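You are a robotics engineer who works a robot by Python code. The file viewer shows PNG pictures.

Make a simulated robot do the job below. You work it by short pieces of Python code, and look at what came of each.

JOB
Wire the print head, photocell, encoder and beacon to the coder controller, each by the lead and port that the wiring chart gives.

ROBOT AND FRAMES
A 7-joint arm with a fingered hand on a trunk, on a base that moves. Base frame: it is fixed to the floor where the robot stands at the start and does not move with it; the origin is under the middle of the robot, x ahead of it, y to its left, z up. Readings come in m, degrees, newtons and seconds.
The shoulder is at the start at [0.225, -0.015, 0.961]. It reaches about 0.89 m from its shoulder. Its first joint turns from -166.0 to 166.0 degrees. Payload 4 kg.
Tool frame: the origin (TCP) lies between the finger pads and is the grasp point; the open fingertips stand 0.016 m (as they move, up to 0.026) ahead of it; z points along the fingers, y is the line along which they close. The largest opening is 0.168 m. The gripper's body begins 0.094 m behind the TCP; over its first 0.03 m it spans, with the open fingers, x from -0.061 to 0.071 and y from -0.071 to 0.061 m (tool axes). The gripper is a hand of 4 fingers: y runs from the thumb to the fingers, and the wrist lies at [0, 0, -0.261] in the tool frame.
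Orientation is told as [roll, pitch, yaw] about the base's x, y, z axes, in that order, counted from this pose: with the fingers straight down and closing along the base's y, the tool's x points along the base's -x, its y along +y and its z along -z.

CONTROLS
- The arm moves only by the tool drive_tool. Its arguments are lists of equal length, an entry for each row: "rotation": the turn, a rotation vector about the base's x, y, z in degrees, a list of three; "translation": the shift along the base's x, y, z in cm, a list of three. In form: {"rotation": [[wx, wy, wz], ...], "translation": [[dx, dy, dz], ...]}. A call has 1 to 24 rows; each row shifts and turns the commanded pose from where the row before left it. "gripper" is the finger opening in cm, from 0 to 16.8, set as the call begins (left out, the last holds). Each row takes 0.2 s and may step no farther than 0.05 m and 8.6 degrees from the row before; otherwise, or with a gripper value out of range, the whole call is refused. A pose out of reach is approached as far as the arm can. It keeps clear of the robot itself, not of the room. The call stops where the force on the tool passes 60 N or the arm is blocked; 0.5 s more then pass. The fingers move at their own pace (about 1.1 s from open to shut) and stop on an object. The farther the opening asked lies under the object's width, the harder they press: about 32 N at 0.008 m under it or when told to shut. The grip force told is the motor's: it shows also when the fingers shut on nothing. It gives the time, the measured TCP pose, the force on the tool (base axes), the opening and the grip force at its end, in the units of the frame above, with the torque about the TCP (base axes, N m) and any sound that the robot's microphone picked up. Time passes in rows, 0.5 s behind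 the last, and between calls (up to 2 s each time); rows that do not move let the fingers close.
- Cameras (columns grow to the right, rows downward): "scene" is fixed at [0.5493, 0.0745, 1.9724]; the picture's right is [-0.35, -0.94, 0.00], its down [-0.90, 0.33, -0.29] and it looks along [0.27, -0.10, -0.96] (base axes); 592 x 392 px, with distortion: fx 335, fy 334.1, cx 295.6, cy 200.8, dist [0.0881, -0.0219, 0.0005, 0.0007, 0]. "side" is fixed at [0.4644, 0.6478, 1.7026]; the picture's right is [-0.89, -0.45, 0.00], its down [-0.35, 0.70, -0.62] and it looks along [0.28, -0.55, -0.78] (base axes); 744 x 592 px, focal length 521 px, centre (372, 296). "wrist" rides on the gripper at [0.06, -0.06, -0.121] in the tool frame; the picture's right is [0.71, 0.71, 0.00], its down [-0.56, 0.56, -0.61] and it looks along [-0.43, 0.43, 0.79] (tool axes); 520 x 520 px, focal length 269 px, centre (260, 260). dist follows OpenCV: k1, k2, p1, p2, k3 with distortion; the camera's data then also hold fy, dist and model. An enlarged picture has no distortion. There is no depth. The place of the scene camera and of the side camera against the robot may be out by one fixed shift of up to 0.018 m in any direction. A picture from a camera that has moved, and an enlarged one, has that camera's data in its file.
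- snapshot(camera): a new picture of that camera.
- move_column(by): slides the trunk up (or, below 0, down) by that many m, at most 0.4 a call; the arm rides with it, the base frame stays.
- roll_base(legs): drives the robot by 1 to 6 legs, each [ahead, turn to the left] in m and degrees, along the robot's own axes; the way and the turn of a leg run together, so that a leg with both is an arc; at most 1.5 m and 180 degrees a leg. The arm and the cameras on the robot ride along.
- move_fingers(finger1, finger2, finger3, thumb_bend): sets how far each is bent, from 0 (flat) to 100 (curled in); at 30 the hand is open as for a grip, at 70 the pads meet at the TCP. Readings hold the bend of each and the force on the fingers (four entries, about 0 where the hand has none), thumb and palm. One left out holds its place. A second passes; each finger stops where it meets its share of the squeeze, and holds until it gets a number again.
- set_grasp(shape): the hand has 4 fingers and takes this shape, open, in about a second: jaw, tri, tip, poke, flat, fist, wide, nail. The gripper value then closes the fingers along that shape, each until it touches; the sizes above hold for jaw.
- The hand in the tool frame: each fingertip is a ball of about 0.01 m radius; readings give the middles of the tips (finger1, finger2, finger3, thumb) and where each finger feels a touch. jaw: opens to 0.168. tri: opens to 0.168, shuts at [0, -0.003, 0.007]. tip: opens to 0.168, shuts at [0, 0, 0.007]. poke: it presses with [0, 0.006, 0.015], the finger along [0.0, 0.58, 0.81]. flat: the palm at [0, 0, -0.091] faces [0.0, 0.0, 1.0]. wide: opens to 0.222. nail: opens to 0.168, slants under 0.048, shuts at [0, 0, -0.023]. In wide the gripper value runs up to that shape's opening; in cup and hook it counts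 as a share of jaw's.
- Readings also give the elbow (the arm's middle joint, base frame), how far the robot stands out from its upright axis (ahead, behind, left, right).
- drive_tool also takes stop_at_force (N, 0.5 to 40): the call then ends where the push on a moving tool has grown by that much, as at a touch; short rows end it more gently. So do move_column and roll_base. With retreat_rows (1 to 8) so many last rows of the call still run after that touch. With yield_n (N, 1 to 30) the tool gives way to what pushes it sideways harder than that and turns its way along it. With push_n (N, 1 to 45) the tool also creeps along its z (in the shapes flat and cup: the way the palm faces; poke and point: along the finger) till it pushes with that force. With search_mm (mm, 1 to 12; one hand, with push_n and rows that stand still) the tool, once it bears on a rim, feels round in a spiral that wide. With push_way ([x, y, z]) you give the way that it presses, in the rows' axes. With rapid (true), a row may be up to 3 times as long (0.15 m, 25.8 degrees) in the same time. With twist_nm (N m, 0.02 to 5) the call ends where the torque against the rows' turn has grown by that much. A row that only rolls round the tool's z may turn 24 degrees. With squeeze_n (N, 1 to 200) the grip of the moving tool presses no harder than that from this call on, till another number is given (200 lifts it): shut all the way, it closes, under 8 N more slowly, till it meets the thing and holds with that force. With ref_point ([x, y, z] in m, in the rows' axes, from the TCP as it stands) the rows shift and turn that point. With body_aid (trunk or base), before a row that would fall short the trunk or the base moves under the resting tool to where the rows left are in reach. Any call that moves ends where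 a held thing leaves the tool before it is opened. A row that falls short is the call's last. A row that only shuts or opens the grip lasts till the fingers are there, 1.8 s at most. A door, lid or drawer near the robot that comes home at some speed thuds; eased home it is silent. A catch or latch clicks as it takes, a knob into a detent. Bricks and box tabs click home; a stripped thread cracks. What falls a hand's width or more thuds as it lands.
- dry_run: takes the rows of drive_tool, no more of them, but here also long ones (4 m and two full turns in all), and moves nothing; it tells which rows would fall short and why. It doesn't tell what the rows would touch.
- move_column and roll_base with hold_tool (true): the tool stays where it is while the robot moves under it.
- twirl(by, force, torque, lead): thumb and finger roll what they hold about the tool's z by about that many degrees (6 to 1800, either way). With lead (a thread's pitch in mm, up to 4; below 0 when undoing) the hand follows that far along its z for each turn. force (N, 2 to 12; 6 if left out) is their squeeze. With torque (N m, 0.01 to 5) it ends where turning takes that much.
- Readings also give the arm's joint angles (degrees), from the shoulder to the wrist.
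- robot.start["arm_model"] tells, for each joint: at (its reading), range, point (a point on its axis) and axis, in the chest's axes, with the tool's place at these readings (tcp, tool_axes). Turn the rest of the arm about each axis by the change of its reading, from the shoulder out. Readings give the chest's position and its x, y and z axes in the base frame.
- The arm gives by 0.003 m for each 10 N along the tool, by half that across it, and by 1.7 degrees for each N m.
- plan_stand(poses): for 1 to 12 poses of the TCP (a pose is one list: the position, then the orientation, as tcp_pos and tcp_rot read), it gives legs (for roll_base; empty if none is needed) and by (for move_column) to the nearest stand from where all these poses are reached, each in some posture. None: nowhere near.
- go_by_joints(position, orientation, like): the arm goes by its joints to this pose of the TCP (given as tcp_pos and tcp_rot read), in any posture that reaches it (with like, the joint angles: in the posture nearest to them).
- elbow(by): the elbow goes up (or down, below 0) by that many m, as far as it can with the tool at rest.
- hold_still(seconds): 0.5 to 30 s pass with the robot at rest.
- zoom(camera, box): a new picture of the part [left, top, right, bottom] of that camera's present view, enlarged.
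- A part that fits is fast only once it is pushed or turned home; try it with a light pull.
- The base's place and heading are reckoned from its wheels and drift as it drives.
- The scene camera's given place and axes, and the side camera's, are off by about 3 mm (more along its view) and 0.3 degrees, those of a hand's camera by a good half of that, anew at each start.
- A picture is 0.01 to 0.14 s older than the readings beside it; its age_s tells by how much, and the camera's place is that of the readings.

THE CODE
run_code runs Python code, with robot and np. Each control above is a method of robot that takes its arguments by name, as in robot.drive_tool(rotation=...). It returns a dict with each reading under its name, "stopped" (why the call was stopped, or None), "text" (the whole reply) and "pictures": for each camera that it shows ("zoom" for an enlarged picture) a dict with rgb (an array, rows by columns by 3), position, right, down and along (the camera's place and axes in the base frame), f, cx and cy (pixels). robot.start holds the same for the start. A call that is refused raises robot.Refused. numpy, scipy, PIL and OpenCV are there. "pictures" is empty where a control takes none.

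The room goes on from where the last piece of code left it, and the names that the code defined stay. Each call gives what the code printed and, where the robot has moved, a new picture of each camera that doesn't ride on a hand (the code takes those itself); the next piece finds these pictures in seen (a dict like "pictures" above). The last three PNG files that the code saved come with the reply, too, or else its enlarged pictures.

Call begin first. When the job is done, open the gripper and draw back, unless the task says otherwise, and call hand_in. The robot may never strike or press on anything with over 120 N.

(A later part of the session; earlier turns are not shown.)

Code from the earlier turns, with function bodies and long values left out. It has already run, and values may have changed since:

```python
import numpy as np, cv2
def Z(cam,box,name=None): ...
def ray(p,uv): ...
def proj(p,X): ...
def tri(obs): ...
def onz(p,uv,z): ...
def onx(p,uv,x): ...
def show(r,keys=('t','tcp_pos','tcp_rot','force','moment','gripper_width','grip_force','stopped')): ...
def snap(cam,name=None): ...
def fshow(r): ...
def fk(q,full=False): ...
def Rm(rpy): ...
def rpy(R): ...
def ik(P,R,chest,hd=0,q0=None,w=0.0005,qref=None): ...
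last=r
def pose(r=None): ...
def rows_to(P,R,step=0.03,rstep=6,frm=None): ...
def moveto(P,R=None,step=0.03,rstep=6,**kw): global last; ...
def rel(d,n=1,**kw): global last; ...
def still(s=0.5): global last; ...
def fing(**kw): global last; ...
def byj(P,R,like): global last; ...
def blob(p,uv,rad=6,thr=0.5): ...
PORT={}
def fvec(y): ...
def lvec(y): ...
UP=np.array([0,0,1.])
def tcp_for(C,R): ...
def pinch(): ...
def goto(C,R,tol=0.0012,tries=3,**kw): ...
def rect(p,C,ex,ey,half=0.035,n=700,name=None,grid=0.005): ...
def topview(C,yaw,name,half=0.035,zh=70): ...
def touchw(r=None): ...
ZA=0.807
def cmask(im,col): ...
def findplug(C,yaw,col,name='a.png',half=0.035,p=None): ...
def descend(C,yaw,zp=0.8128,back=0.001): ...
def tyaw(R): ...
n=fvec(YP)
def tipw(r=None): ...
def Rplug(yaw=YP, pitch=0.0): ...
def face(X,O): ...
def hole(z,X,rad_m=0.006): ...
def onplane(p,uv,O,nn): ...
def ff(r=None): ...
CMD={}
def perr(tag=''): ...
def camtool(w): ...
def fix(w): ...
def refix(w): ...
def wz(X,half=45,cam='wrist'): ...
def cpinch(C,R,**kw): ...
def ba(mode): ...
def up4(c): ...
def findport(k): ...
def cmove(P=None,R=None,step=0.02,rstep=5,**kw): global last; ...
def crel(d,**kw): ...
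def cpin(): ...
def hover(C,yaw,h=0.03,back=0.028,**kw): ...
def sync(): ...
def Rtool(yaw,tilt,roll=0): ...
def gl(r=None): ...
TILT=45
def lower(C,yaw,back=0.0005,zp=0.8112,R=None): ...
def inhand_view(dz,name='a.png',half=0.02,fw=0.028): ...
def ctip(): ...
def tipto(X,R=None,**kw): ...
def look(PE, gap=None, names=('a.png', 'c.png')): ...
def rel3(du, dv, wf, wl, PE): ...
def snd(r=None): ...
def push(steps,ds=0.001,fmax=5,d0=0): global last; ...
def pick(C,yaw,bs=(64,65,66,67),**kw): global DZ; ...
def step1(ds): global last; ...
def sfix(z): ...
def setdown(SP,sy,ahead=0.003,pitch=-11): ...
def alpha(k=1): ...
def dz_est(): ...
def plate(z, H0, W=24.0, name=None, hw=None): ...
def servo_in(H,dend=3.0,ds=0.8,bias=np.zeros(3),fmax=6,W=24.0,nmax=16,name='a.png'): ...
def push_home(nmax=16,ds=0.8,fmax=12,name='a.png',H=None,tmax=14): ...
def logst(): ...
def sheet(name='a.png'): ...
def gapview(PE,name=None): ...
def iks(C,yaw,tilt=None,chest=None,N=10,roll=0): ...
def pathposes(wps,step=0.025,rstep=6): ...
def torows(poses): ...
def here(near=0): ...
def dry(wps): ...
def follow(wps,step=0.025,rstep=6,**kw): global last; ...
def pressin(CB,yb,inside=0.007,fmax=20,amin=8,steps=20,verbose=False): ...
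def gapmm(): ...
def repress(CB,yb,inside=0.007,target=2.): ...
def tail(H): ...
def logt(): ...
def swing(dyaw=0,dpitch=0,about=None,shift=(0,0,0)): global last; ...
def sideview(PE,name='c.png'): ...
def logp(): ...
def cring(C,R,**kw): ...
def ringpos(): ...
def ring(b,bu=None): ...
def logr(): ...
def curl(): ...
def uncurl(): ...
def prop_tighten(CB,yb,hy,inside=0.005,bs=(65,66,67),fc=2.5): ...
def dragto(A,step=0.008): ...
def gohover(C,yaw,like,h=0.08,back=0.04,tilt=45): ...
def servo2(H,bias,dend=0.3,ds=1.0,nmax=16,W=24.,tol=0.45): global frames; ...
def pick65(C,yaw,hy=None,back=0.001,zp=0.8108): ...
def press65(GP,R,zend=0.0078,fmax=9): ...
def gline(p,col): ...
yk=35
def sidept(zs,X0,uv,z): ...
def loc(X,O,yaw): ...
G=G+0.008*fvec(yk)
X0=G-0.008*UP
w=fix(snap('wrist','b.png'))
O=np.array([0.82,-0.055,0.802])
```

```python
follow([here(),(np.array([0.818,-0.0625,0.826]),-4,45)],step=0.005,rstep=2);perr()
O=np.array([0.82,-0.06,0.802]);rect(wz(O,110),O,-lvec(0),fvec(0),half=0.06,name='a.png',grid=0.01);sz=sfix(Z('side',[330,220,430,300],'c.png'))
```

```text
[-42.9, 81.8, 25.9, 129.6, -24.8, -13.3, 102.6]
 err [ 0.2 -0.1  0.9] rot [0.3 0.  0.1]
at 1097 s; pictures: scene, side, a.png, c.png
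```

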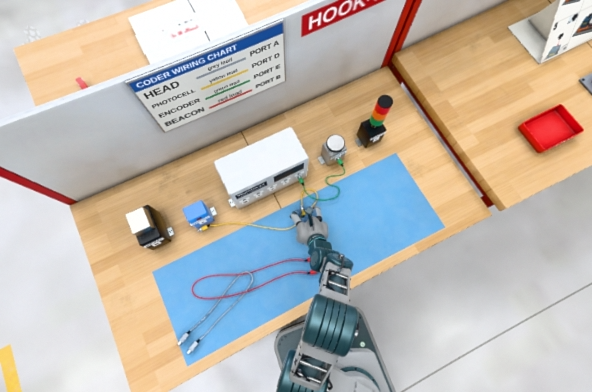

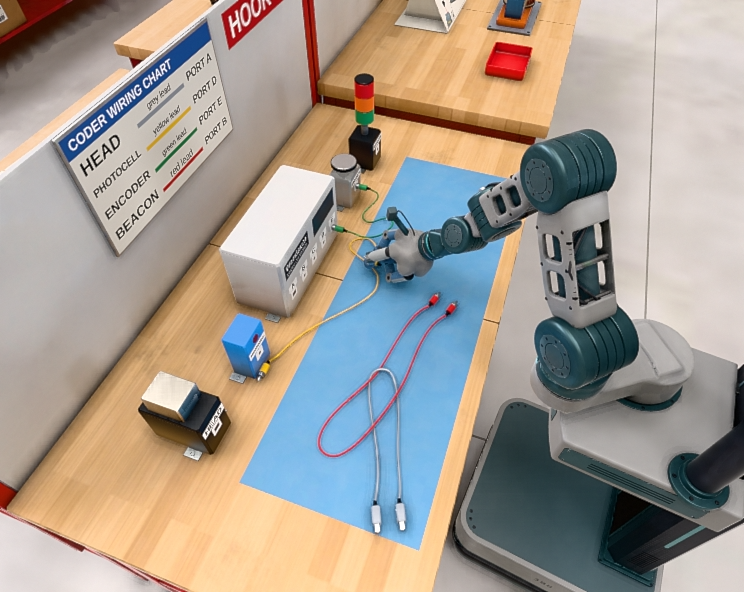

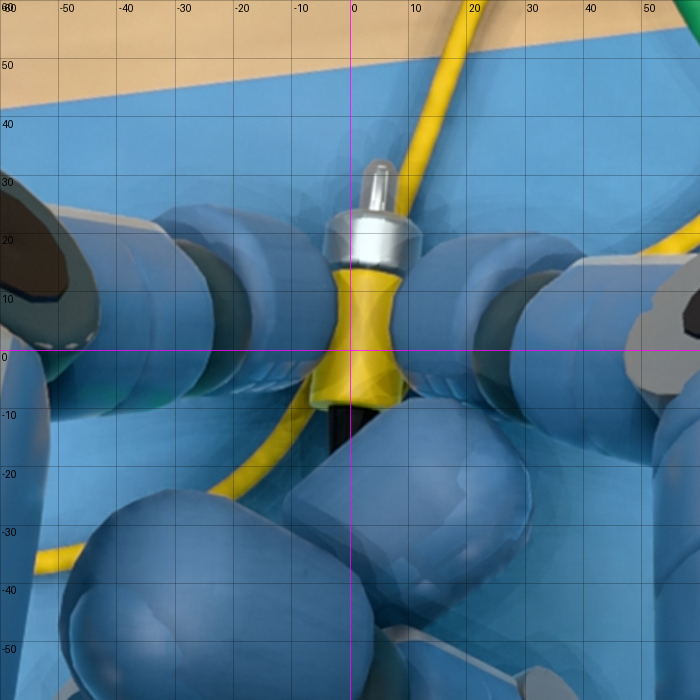

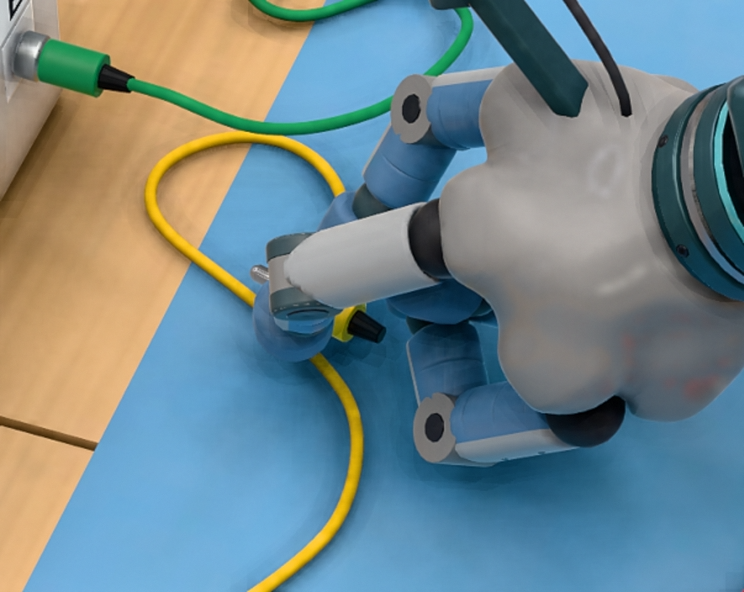

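```python
cpinch([0.818,-0.0558,0.822],Rtool(-7,45),step=0.003,rstep=2);perr()
rect(wz(O,110),O,-lvec(0),fvec(0),half=0.06,name='a.png',grid=0.01)
for i in range(9):
    step1(np.array([0,0,-0.001]));F=np.array(last['mean force'])
    print('%.4f meas %.4f'%(cpin()[2],pinch()[2]),'a',alpha(),'Fm',np.round(F,1),last['finger forces'][0::4])
    if last['stopped'] or F[2]>0.9 or cpin()[2]<0.8155: break
rect(wz(O,110),O,-lvec(0),fvec(0),half=0.06,name='b.png',grid=0.01);zs=sideview(cpin()-0.005*UP)
```

```text
err [ 0.3 -1.8  0.2] rot [-0.1 -0.3  0.1]
0.8210 meas 0.8205 a 23.3 Fm [ 0.2 -0.1 -0.3] [1.4, 1.5]
0.8200 meas 0.8204 a 24.5 Fm [ 0.1 -0.1  0. ] [1.4, 1.4]
0.8190 meas 0.8180 a 21.4 Fm [-0.2  0.3 -0.1] [1.4, 1.5]
0.8180 meas 0.8180 a 21.2 Fm [0.1 0.1 0.1] [1.4, 1.5]
0.8170 meas 0.8179 a 19.4 Fm [ 0.1 -0.2  0.1] [1.4, 1.6]
0.8160 meas 0.8163 a 20.8 Fm [ 0.2 -0.5  0.6] [1.6, 1.5]
0.8150 meas 0.8154 a 20.0 Fm [-0.  -0.2  1.4] [2.1, 1.7]
at 1105 s; pictures: scene, side, a.png, b.png, c.png
```

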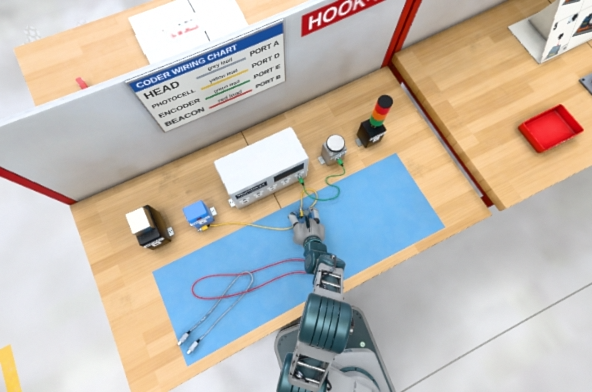

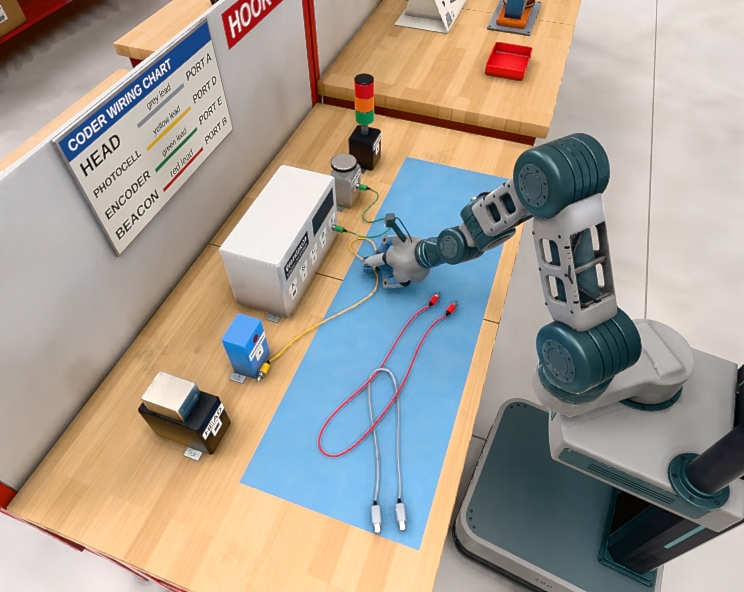

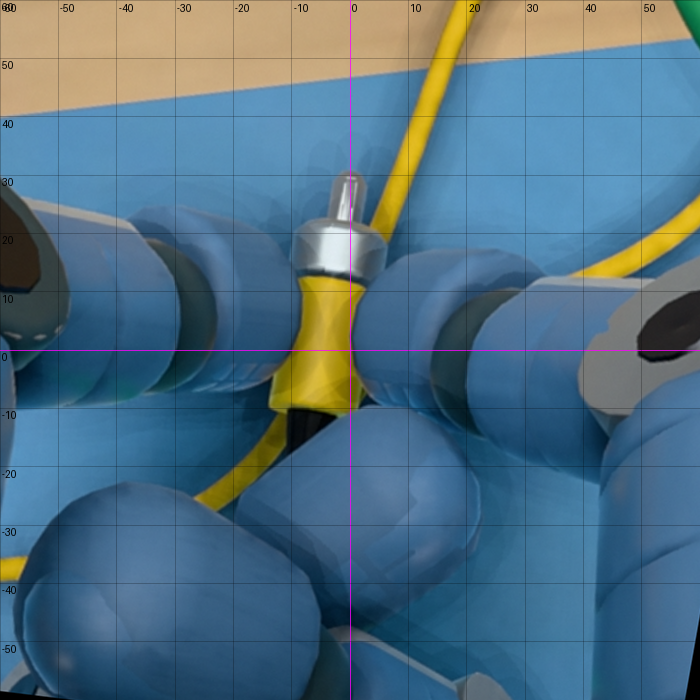

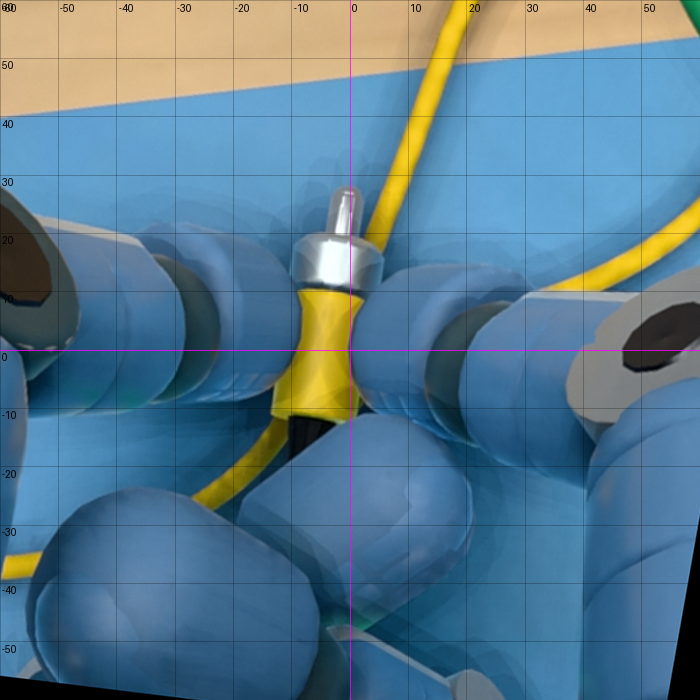

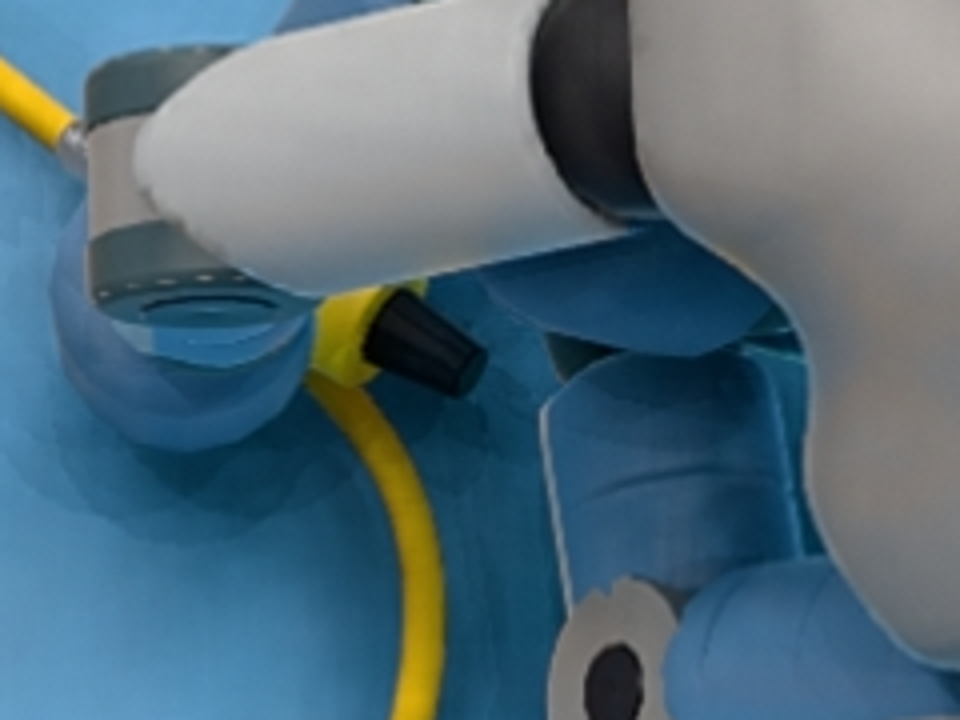

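```python
frames=[]
def fr(): frames.append(cv2.resize(Z('wrist',[205,140,315,250])['rgb'],(260,260)))
fing(finger1=63.5,thumb_bend=63.5);gl();fr()
for i in range(5):
    step1(np.array([0,0,-0.001]));gl();fr()
    if last['mean force'][2]>1.5 or pinch()[2]<0.8108: break
fing(finger1=65,thumb_bend=65);gl();fr()
crel([0,0,0.006],step=0.002);gl();fr();print(alpha(4));sheet();zs=sideview(cpin()-0.005*UP)
```

```text
bend [63.0, 65.0] f1 [24.9  6.1] th [-21.    7.3] F [0.1, 0.1, 0.0, 0.0, 6.8, 0.0] zw 0.8232 0.8200 | t3 [ 0.2 -3.1 -6.4] W [3.5 1.5 7.6]
bend [63.0, 63.0] f1 [24.9  6.1] th [-25.3   7.3] F [0.0, 0.1, 0.0, 0.0, 0.1, 0.0] zw 0.8187 0.8175 W [ 0.1 -0.6 -0.4]
bend [63.0, 63.0] f1 [24.9  6.1] th [-23.8   5.9] F [0.1, 0.0, 0.1, 0.0, 0.1, 0.0] zw 0.8174 0.8166 W [0.4 1.3 0.2]
bend [63.0, 62.0] f1 [24.9  6.1] th [-23.8   5.9] F [0.0, 0.1, 0.1, 0.0, 0.1, 0.1] zw 0.8154 0.8146 W [ 1.1 -0.8  0.1]
bend [63.0, 62.0] f1 [24.9  6.1] th [-23.8   5.9] F [0.0, 0.1, 0.0, 0.0, 0.1, 0.1] zw 0.8148 0.8140 W [-0.5 -0.9  1. ]
bend [63.0, 62.0] f1 [24.9  6.1] th [-23.8   5.9] F [0.0, 0.1, 0.0, 0.0, 0.1, 0.0] zw 0.8137 0.8129 W [ 0.6 -0.1  2.2]
bend [64.0, 64.0] f1 [21.   7.5] th [-19.4   5.8] F [2.8, 0.0, 0.1, 0.0, 3.3, 0.0] zw 0.8108 0.8113 | t0 [ 0.4  7.1 -3.5] | t3 [ 0.3 -6.3 -2.6] W [ 2.1 -2.   4.5]
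bend [68.0, 63.0] f1 [14.8  3.9] th [-23.9   6.6] F [2.8, 0.1, 0.0, 0.1, 3.0, 0.0] zw 0.8135 0.8169 | t0 [ 3.4  7.7 -2.3] | t3 [-2.7 -6.2 -4.7] W [ 1.   0.4 -0.6]
27.5
at 1115 s; pictures: scene, side, a.png, c.png
```

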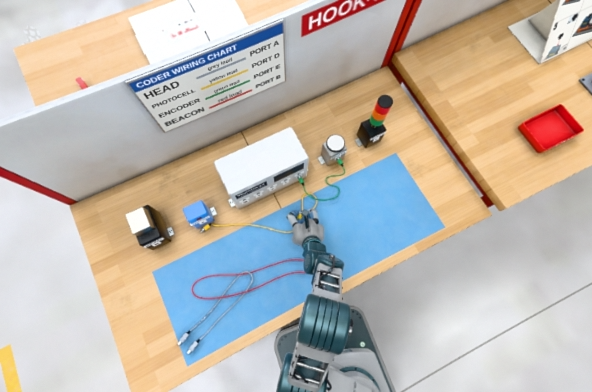

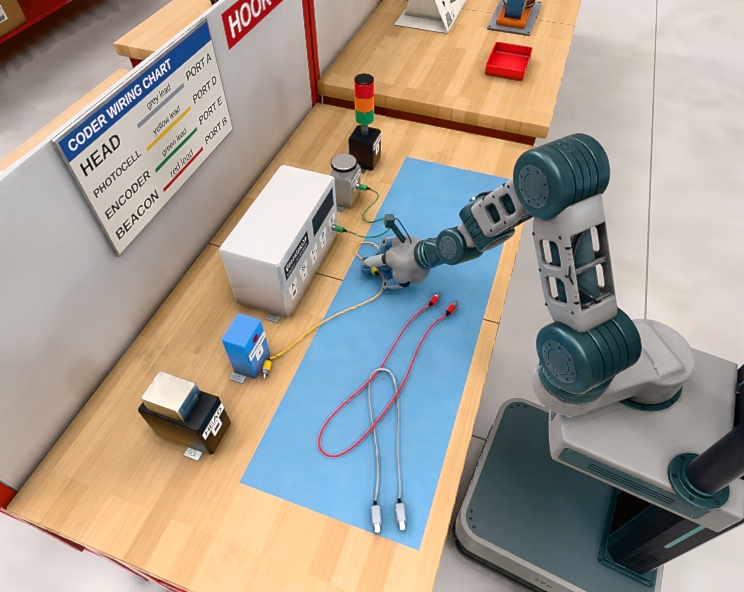

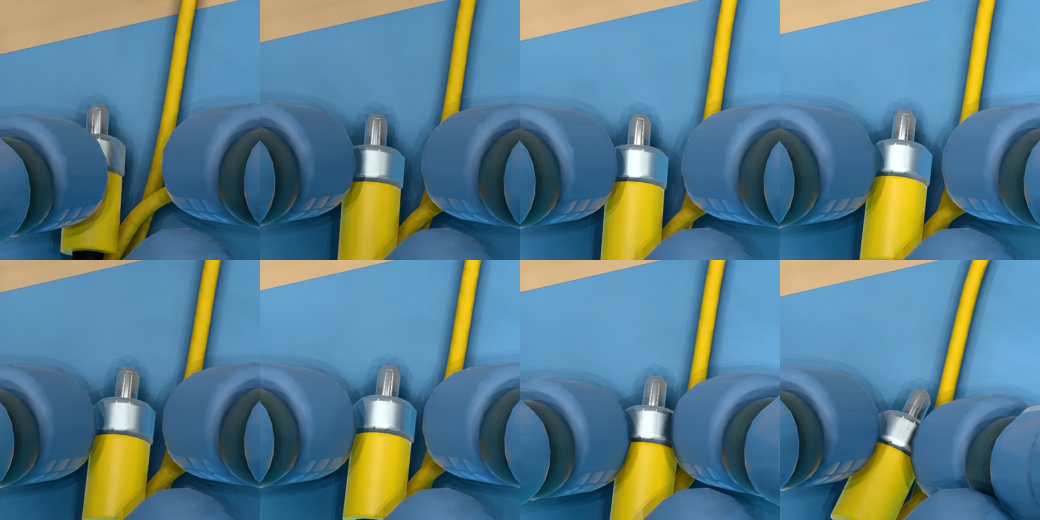

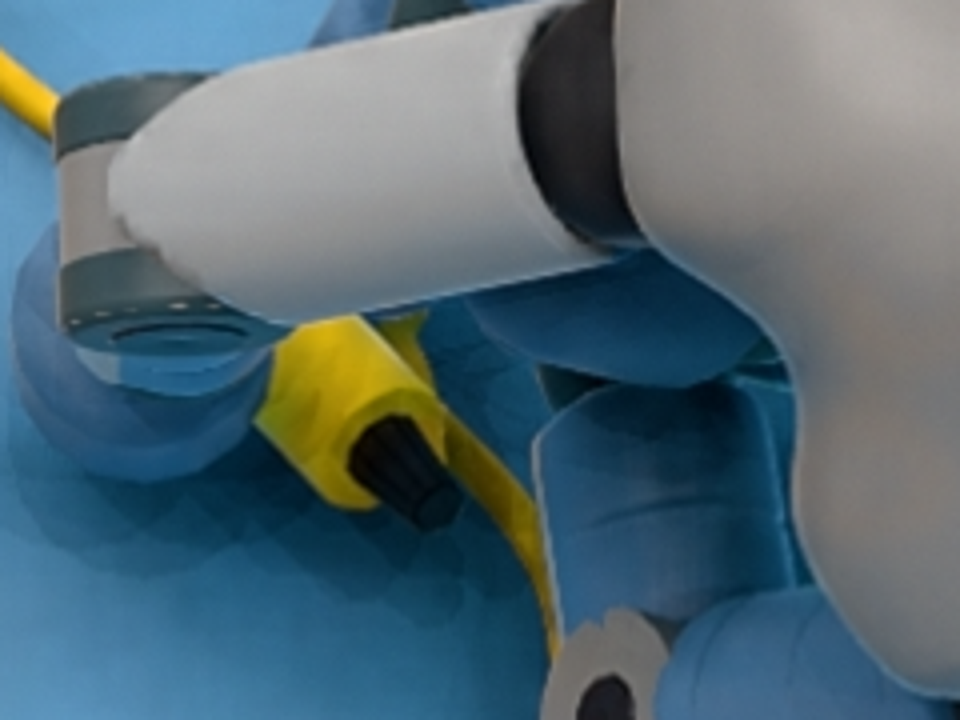

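```python
gl()
ok=follow([here(),(np.array([0.81,-0.075,0.826]),-7,45),(np.array([0.76,-0.15,0.826]),-5,42),(np.array([0.755,-0.24,0.822]),0,42)],step=0.006,rstep=2);gl()
snap('wrist','b.png');Z('side',[300,170,520,350],'c.png')
```

```text
bend [68.0, 63.0] f1 [14.8  3.9] th [-23.9   6.6] F [3.0, 0.1, 0.0, 0.0, 3.1, 0.0] zw 0.8137 0.8171 | t0 [ 3.4  7.2 -2.6] | t3 [-2.3 -6.4 -5. ] W [ 0.2 -0.7 -0.1]
[-19.5, 88.3, 33.6, 118.9, -39.0, 7.2, 78.6]
bend [68.0, 63.0] f1 [14.8  3.9] th [-23.9   6.6] F [2.7, 0.0, 0.1, 0.1, 2.7, 0.0] zw 0.8209 0.8240 | t0 [ 4.2  7.6 -2.5] | t3 [-2.6 -5.9 -3.9] W [ 0.6  0.  -0.2]
at 1123 s; pictures: scene, side, b.png, c.png
```

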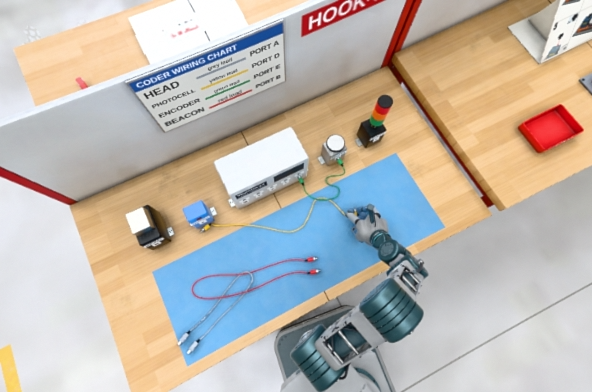

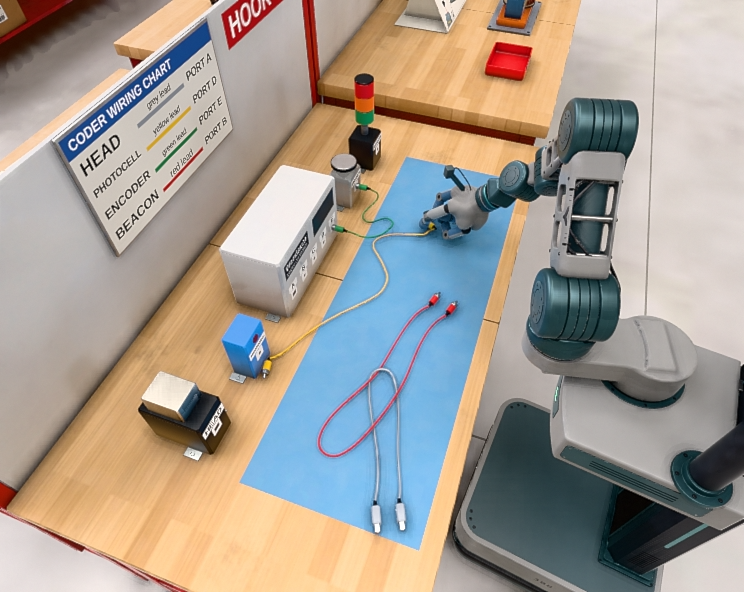

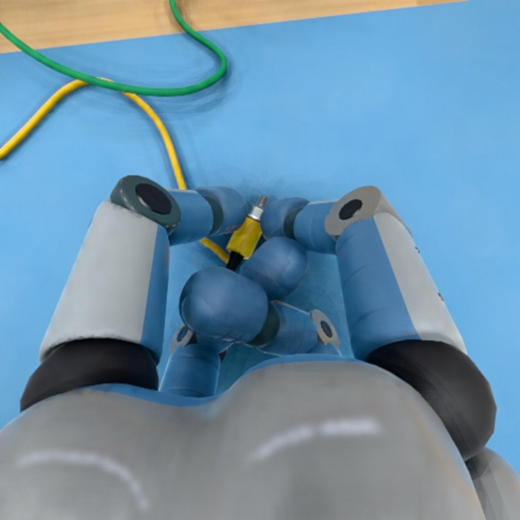

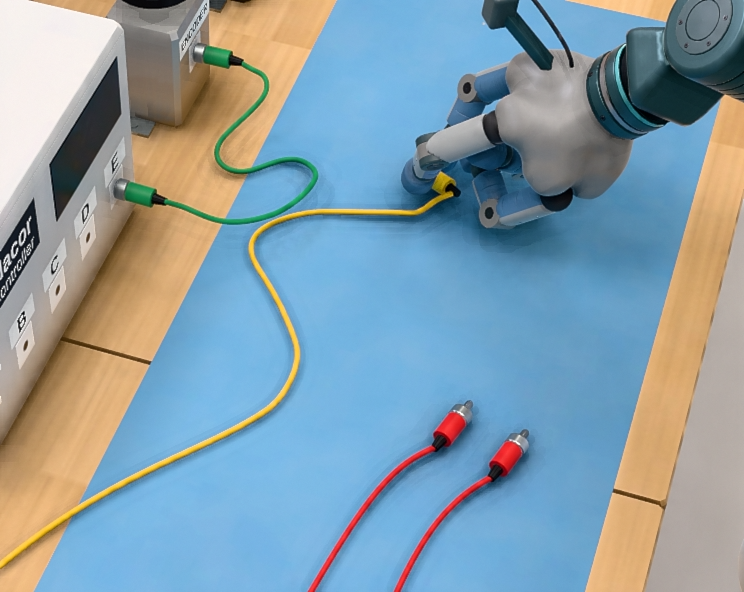

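```python
ok=follow([here(),(np.array([0.76,-0.36,0.822]),-10,45),(np.array([0.78,-0.46,0.822]),-20,45)],step=0.008,rstep=2);gl()
Z('side',[220,150,520,390],'c.png')
```

```text
[3.1, 66.8, 45.8, 93.2, -33.0, 7.1, 99.6]
bend [68.0, 63.0] f1 [14.1  4.5] th [-23.9   6.6] F [2.6, 0.1, 0.0, 0.1, 2.6, 0.0] zw 0.8211 0.8251 | t0 [ 3.4  6.4 -1.9] | t3 [-2.3 -6.  -4.8] W [-0.9  0.   0.1]
at 1130 s; pictures: scene, side, c.png
```

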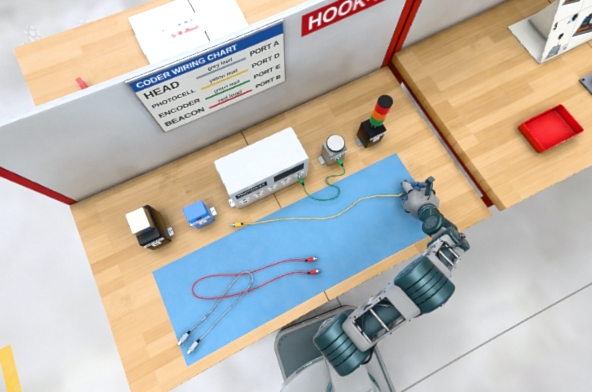

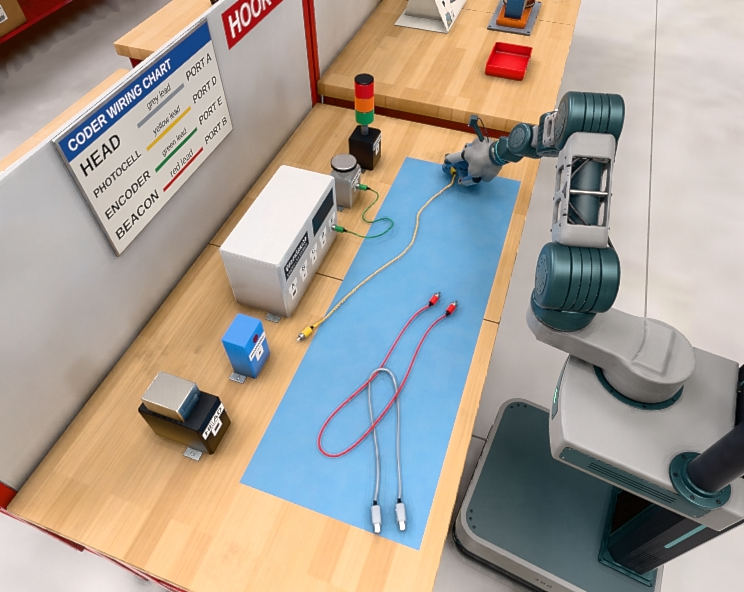

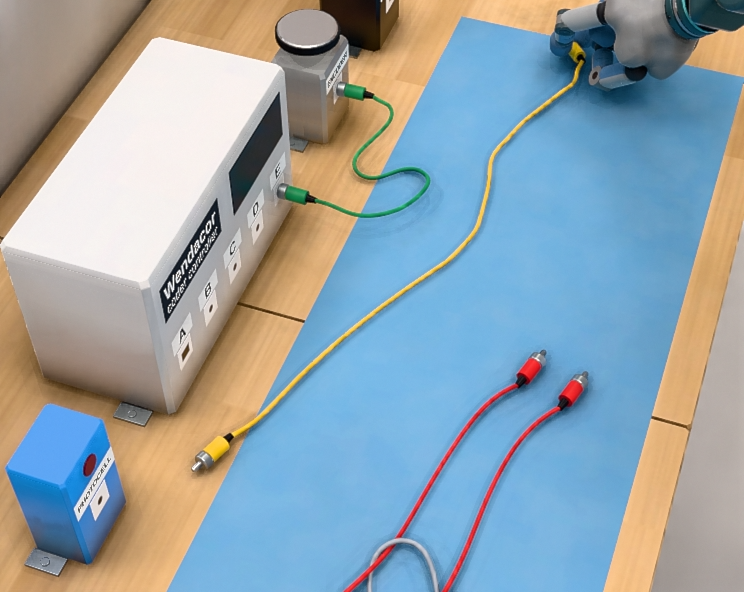

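```python
def putdown(z=0.8135):
    p=cpin();p[2]=z;cpinch(p,CMD['R'],step=0.003);fing(finger1=62,thumb_bend=62);crel([0,0,0.03],step=0.008)
putdown(0.815);crel([0,0,0.06]);sync()
sp=sfix(up4(snap('side'))) if False else None
s0=seen['side'];Y1=onz(s0,(306.5+1,331.5+2),ZA);t1=onz(s0,(298+1,340+2),ZA);y1=np.degrees(np.arctan2(*(t1-Y1)[1::-1]));print(Y1,y1)
follow([here(),(np.array([0.80,-0.2,0.96]),0,45)])
gohover(Y1,y1-10,[-15,35,25,120,-45,15,70],h=0.10,back=0.04)
hover(Y1,y1-5,h=0.04,back=0.025,step=0.012)
Y1,y1=findplug(Y1,y1,'y');print(Y1,y1,face(Y1,PORT['A']),last['joint angles']);snap('wrist','b.png')
```

```text
[0.8585 0.1637 0.807 ] 79.83149419170358
[-15.1, 75.6, 9.2, 122.2, -40.0, 17.2, 97.7]
[-2.4, 22.1, 29.8, 106.7, -53.9, 28.9, 79.2] None
width 0.0144 len 0.0217 off [-0.0011  0.0018] dyaw -1.2
[0.8578 0.1657 0.807 ] 78.58149419170358 [-49.1  56.5 -43. ] [-2.6, 19.8, 41.3, 101.3, -52.2, 26.6, 72.3]
at 1142 s; pictures: scene, side, a.png, b.png
```

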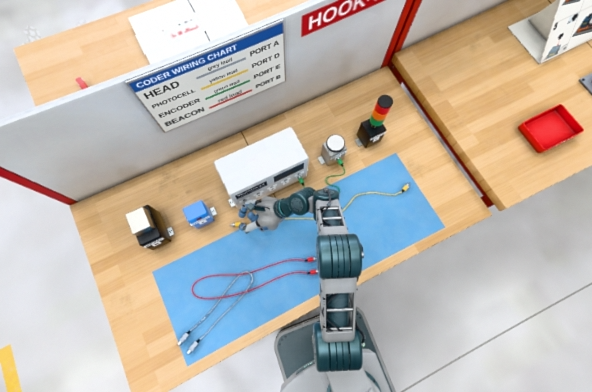

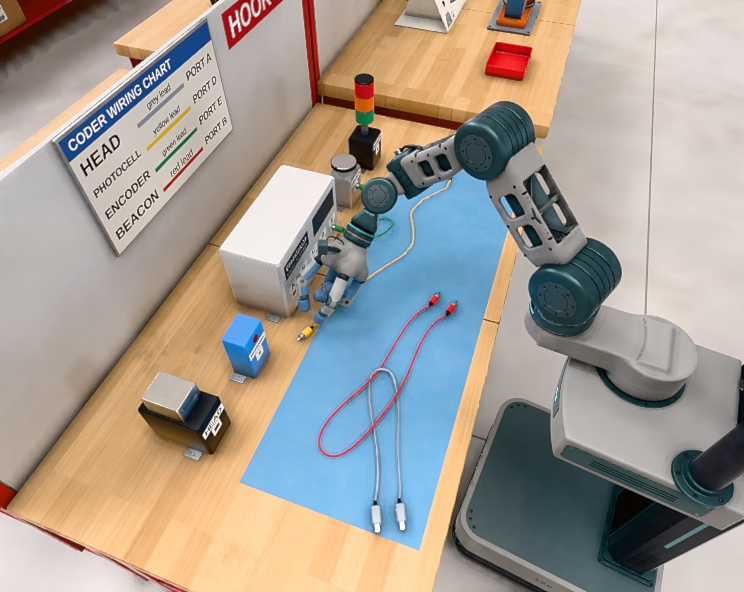

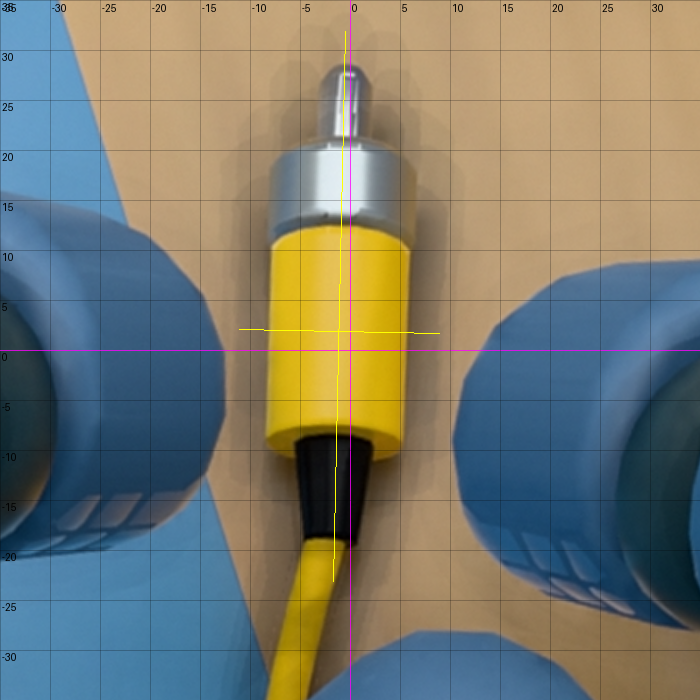

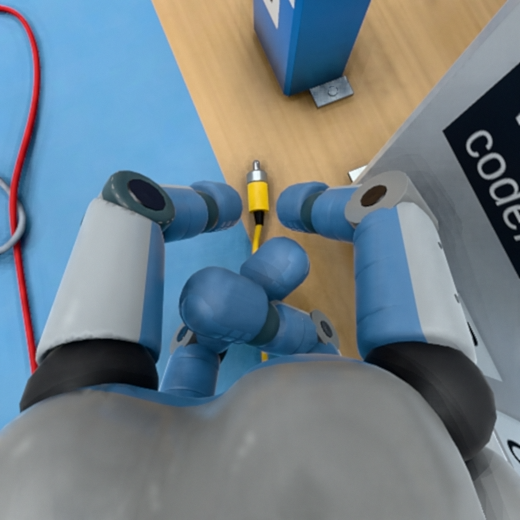

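```python
pick65(Y1,y1,hy=67,back=0.002)
crel(-0.015*n,step=0.004);gl()
inhand_view(0.0,'a.png')
for b in (65.5,66):
    fing(finger1=b,thumb_bend=b);gl()
    if last['finger forces'][0]<0.5: break
still(1.0);gl()
inhand_view(0.0,'b.png')
```

```text
offset [-0.9  0.7 -0.2] [0.7 0.7 1.1]
bend [62.0, 62.0] f1 [25.3  6.3] th [-25.6   6.6] F [0.0, 0.0, 0.0, 0.0, 0.0, 0.0] zw 0.8135 0.8134 W [-0.5  0.2 -0.2]
bend [64.0, 64.0] f1 [21.9  6.7] th [-22.4   7.4] F [0.0, 0.0, 0.0, 0.1, 0.0, 0.1] zw 0.8116 0.8113 W [ 0.6 -0.3  0.1]
bend [65.0, 65.0] f1 [20.4  6.5] th [-19.9   6.2] F [2.9, 0.1, 0.0, 0.0, 2.3, 0.0] zw 0.8111 0.8114 | t0 [-1.1  7.6 -3.5] | t3 [ 1.1 -7.1 -2.5] W [-0.3 -0.1  0.1]
bend [66.0, 64.0] f1 [19.2  5.1] th [-19.9   6.2] F [2.8, 0.0, 0.0, 0.0, 2.7, 0.0] zw 0.8209 0.8204 | t0 [-0.8  6.6 -4.6] | t3 [ 0.6 -6.6 -3.8] W [0.5 0.2 0.3]
bend [66.0, 64.0] f1 [19.2  5.1] th [-19.9   6.2] F [2.7, 0.0, 0.1, 0.0, 2.6, 0.0] zw 0.8192 0.8187 | t0 [-0.4  7.  -4.7] | t3 [ 1.  -6.4 -2.7] W [ 0.4  0.1 -0.3]
bend [65.0, 65.0] f1 [19.8  6.8] th [-20.7   7. ] F [0.1, 0.1, 0.1, 0.0, 0.0, 0.0] zw 0.8178 0.8182 W [ 0.8 -0.4  0.1]
bend [65.0, 65.0] f1 [19.9  6.1] th [-20.7   7. ] F [0.0, 0.0, 0.0, 0.0, 0.0, 0.1] zw 0.8184 0.8182 W [-0.1  0.3 -0.2]
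at 1154 s; pictures: scene, side, a.png, b.png
```

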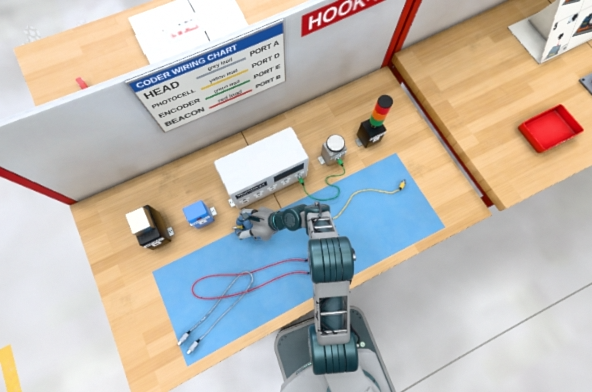

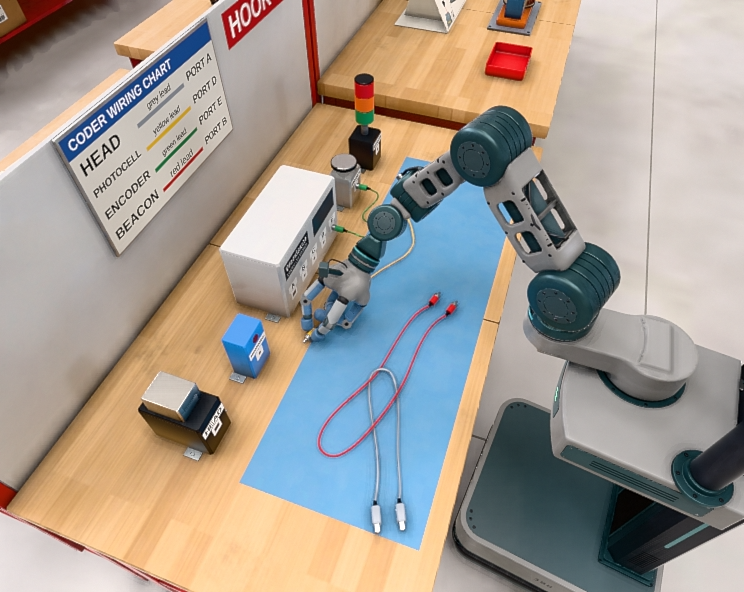

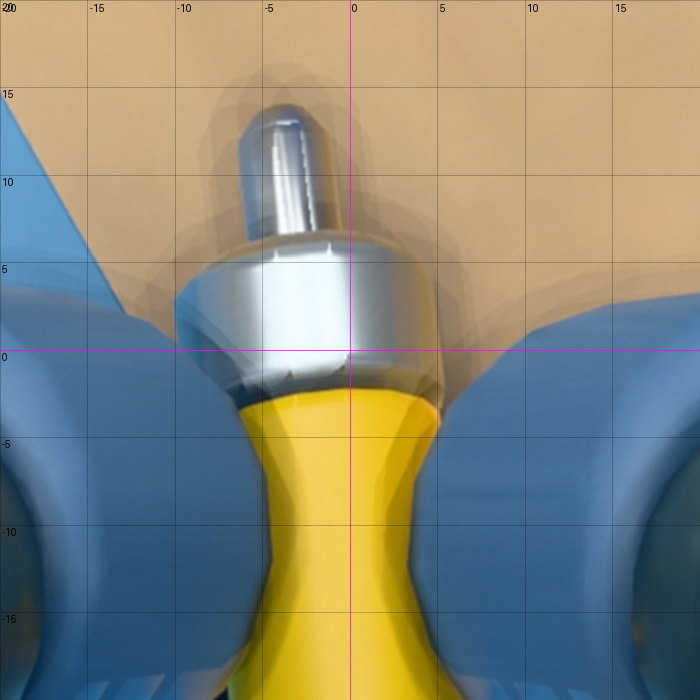

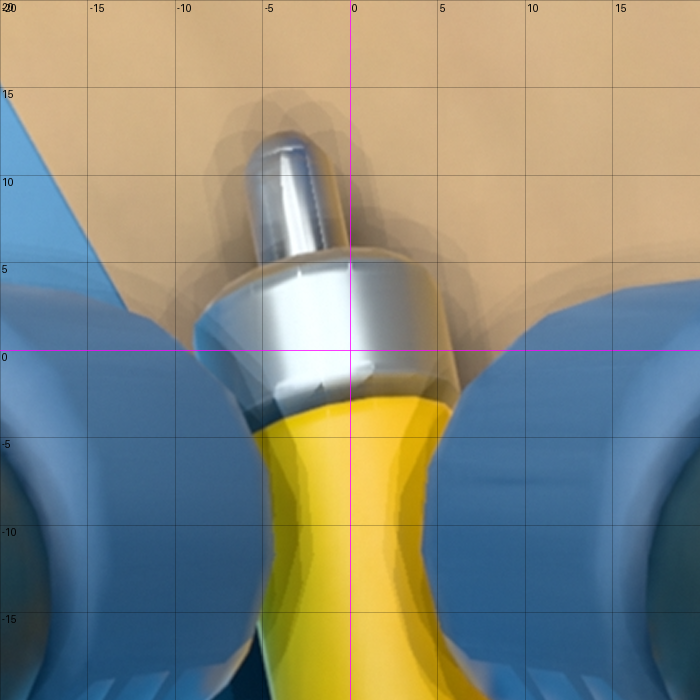

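```python
fing(finger1=62,thumb_bend=62);crel(-0.02*n+[0,0,0.05],step=0.01)
follow([here(),(np.array([0.78,0.05,1.02]),30,30)]);sync()
uncurl()
for b in (45,30,20,10,0):
    fing(finger2=b,finger3=b);t=np.array(last['fingertips']);print(b,last['bend'],np.round(t[1:3]*1000,1).tolist(),'max tilt %.0f'%np.degrees(np.arctan2(7-1000*t[1,2],0.707*(1000*t[1,1]+19))))
snap('wrist','b.png');Z('side',[280,130,520,320],'c.png')
```

```text
[-10.4, 32.3, -13.6, 123.0, -34.5, 45.7, 113.3]
[62.0, 65.0, 62.0, 62.0]
45 [62.0, 45.0, 45.0, 62.0] [[0.2, 62.0, 7.4], [-61.8, 0.0, 7.1]] max tilt -0
30 [62.0, 35.0, 35.0, 62.0] [[-0.2, 82.7, 8.4], [-82.6, 0.1, 8.6]] max tilt -1
20 [62.0, 20.0, 20.0, 62.0] [[-0.1, 106.2, -0.2], [-105.9, -0.4, -0.5]] max tilt 5
10 [62.0, 10.0, 10.0, 62.0] [[-0.2, 118.6, -7.8], [-118.1, 0.3, -7.6]] max tilt 9
0 [62.0, 1.0, 0.0, 62.0] [[-0.1, 125.2, -14.8], [-125.7, 0.1, -14.4]] max tilt 12
at 1168 s; pictures: scene, side, b.png, c.png
```

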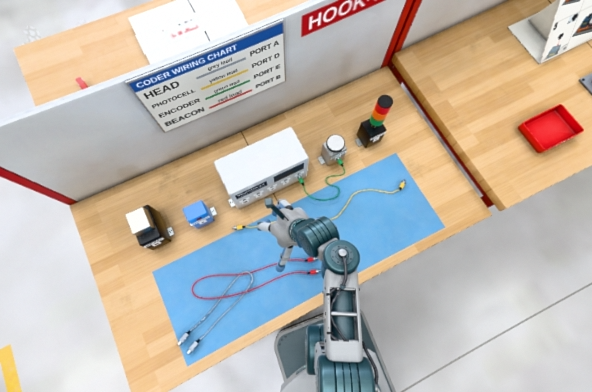

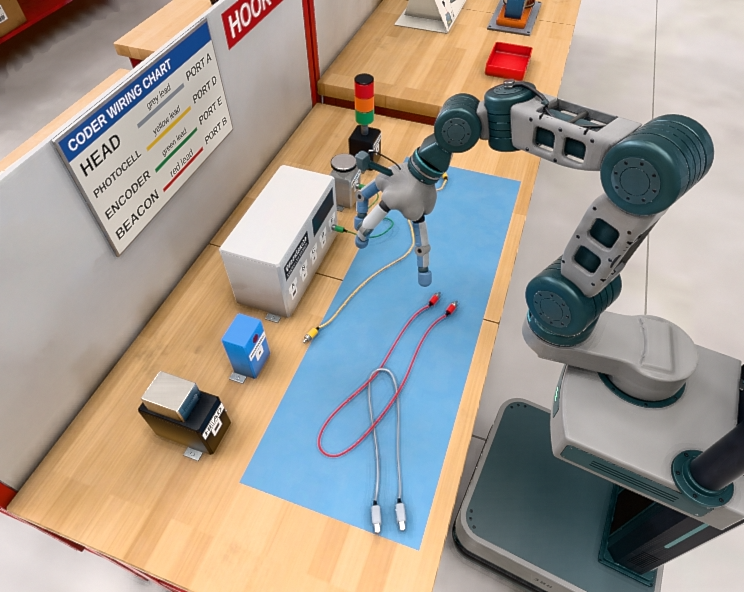

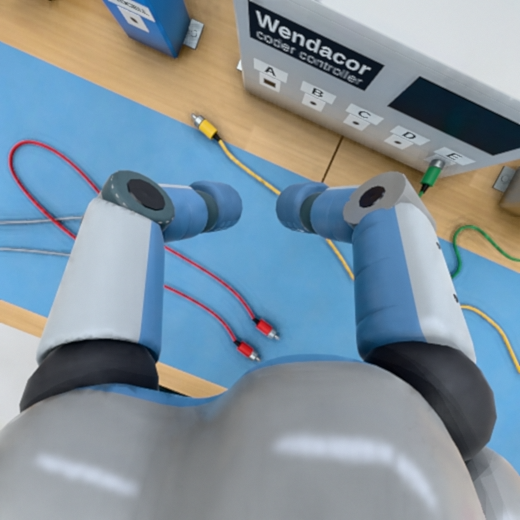

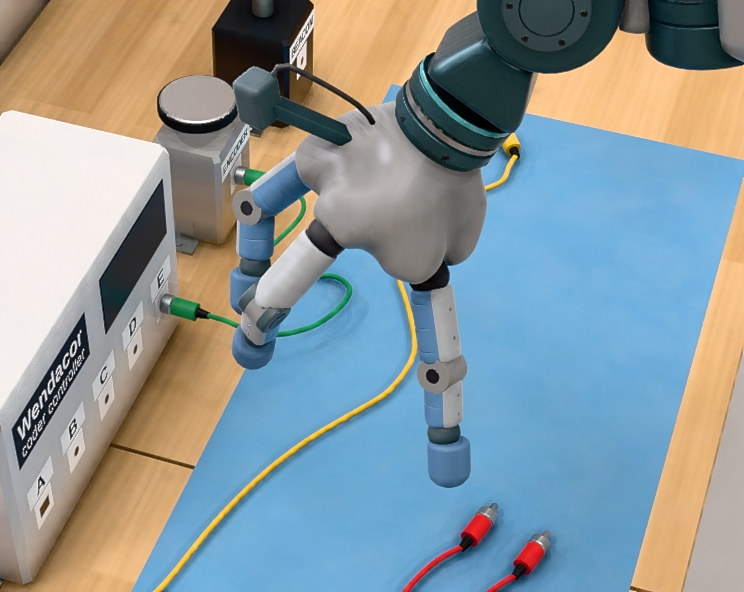

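```python
fing(finger2=62,finger3=62);still(1.2);print(last['bend'])
def curl():
    fing(finger2=100);still(1.0);fing(finger3=90);still(0.7);print(last['bend'],np.round(np.array(last['fingertips'])[1:3]*1000,1).tolist())
curl()
Y1=Y1-0.015*n;y1=75
follow([here(),(Y1-0.04*fvec(68)+[0,0,0.10],68,45)]);sync()
hover(Y1,70,h=0.04,back=0.025,step=0.012)
Y1,y1=findplug(Y1,y1,'y');print(Y1,y1,face(Y1,PORT['A']),last['joint angles'])
```

```text
[62.0, 61.0, 61.0, 62.0]
[62.0, 100.0, 88.0, 62.0] [[0.2, -22.8, -55.0], [17.2, 0.1, -24.6]]
[-1.8, 22.2, 25.9, 113.7, -52.3, 26.3, 77.0]
width 0.0141 len 0.0215 off [0.0009 0.001 ] dyaw 3.8
[0.844  0.1646 0.807 ] 78.75 [-62.9  57.1 -43. ] [-3.0, 20.9, 35.9, 112.0, -49.2, 20.5, 70.2]
at 1179 s; pictures: scene, side, a.png
```

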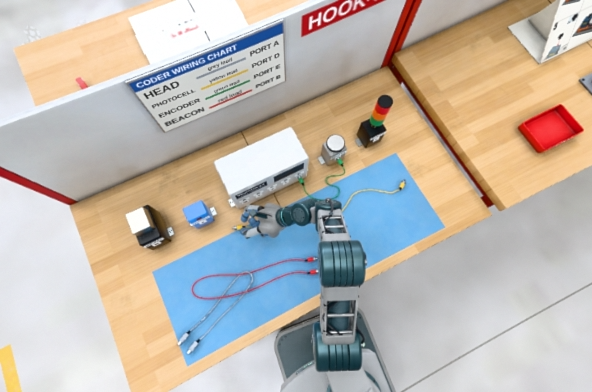

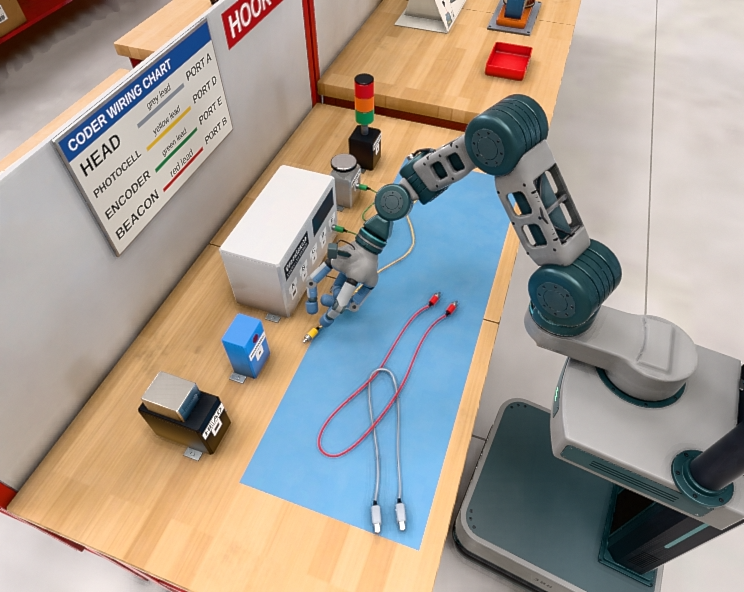

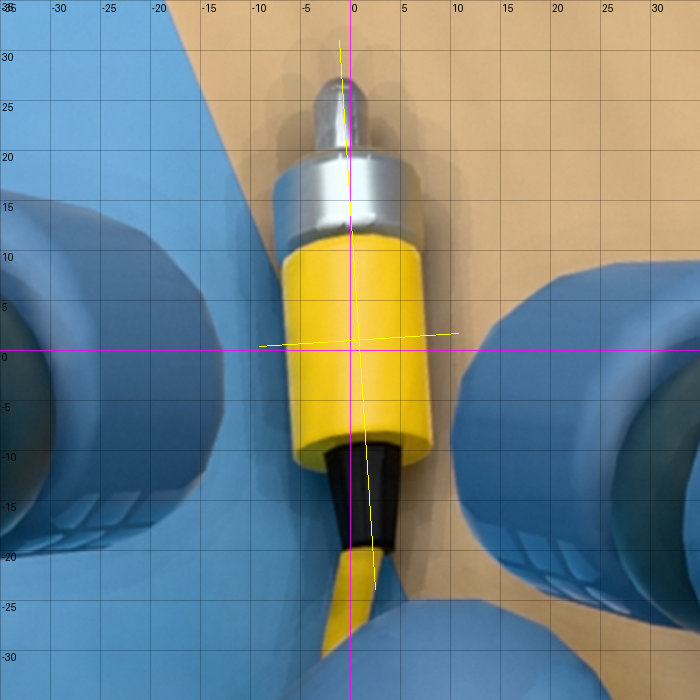

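```python
def pick66(C,yaw,hy=None,back=0.001,zp=0.8112,b=66):
    R=Rtool(yaw if hy is None else hy,TILT)
    lower(C,yaw,back=back,zp=zp,R=R)
    fing(finger1=64,thumb_bend=64);gl()
    fing(finger1=b,thumb_bend=b);r=last
    crel([0,0,0.008],step=0.004);gl(r);gl();still(1.0);gl()
pick66(Y1,y1)
inhand_view(0.0,'a.png');print(alpha(3))
```

```text
offset [ 0.8 -0.6  1.2] [0.7 0.8 0.7]
bend [62.0, 62.0] f1 [25.5  6.8] th [-27.3   6.9] F [0.1, 0.0, 0.1, 0.0, 0.0, 0.1] zw 0.8152 0.8160 W [ 0.2 -0.6  0.4]
bend [64.0, 64.0] f1 [22.9  7.3] th [-21.6   7.8] F [0.1, 0.0, 0.0, 0.0, 0.1, 0.0] zw 0.8139 0.8128 W [-0.4  0.7  0.5]
bend [65.0, 65.0] f1 [18.9  8.2] th [-17.6   6.7] F [8.9, 0.1, 0.1, 0.0, 7.4, 0.0] zw 0.8115 0.8117 | t0 [-0.2  5.9 -2.4] | t3 [-0.3 -7.1 -2.4] W [ 1.3 -0.2  3.4]
bend [65.0, 65.0] f1 [18.9  8.2] th [-17.6   6.7] F [8.2, 0.0, 0.1, 0.0, 7.5, 0.0] zw 0.8173 0.8175 | t0 [-0.8  6.6 -1.7] | t3 [ 1.3 -6.5 -2.3] W [0.4 0.7 0.3]
bend [65.0, 65.0] f1 [18.9  8.2] th [-17.6   6.7] F [8.2, 0.1, 0.1, 0.1, 7.5, 0.0] zw 0.8174 0.8176 | t0 [-0.8  6.4 -1.3] | t3 [ 0.2 -6.9 -2.5] W [-0.4 -0.1  0.5]
17.3
at 1190 s; pictures: scene, side, a.png
```

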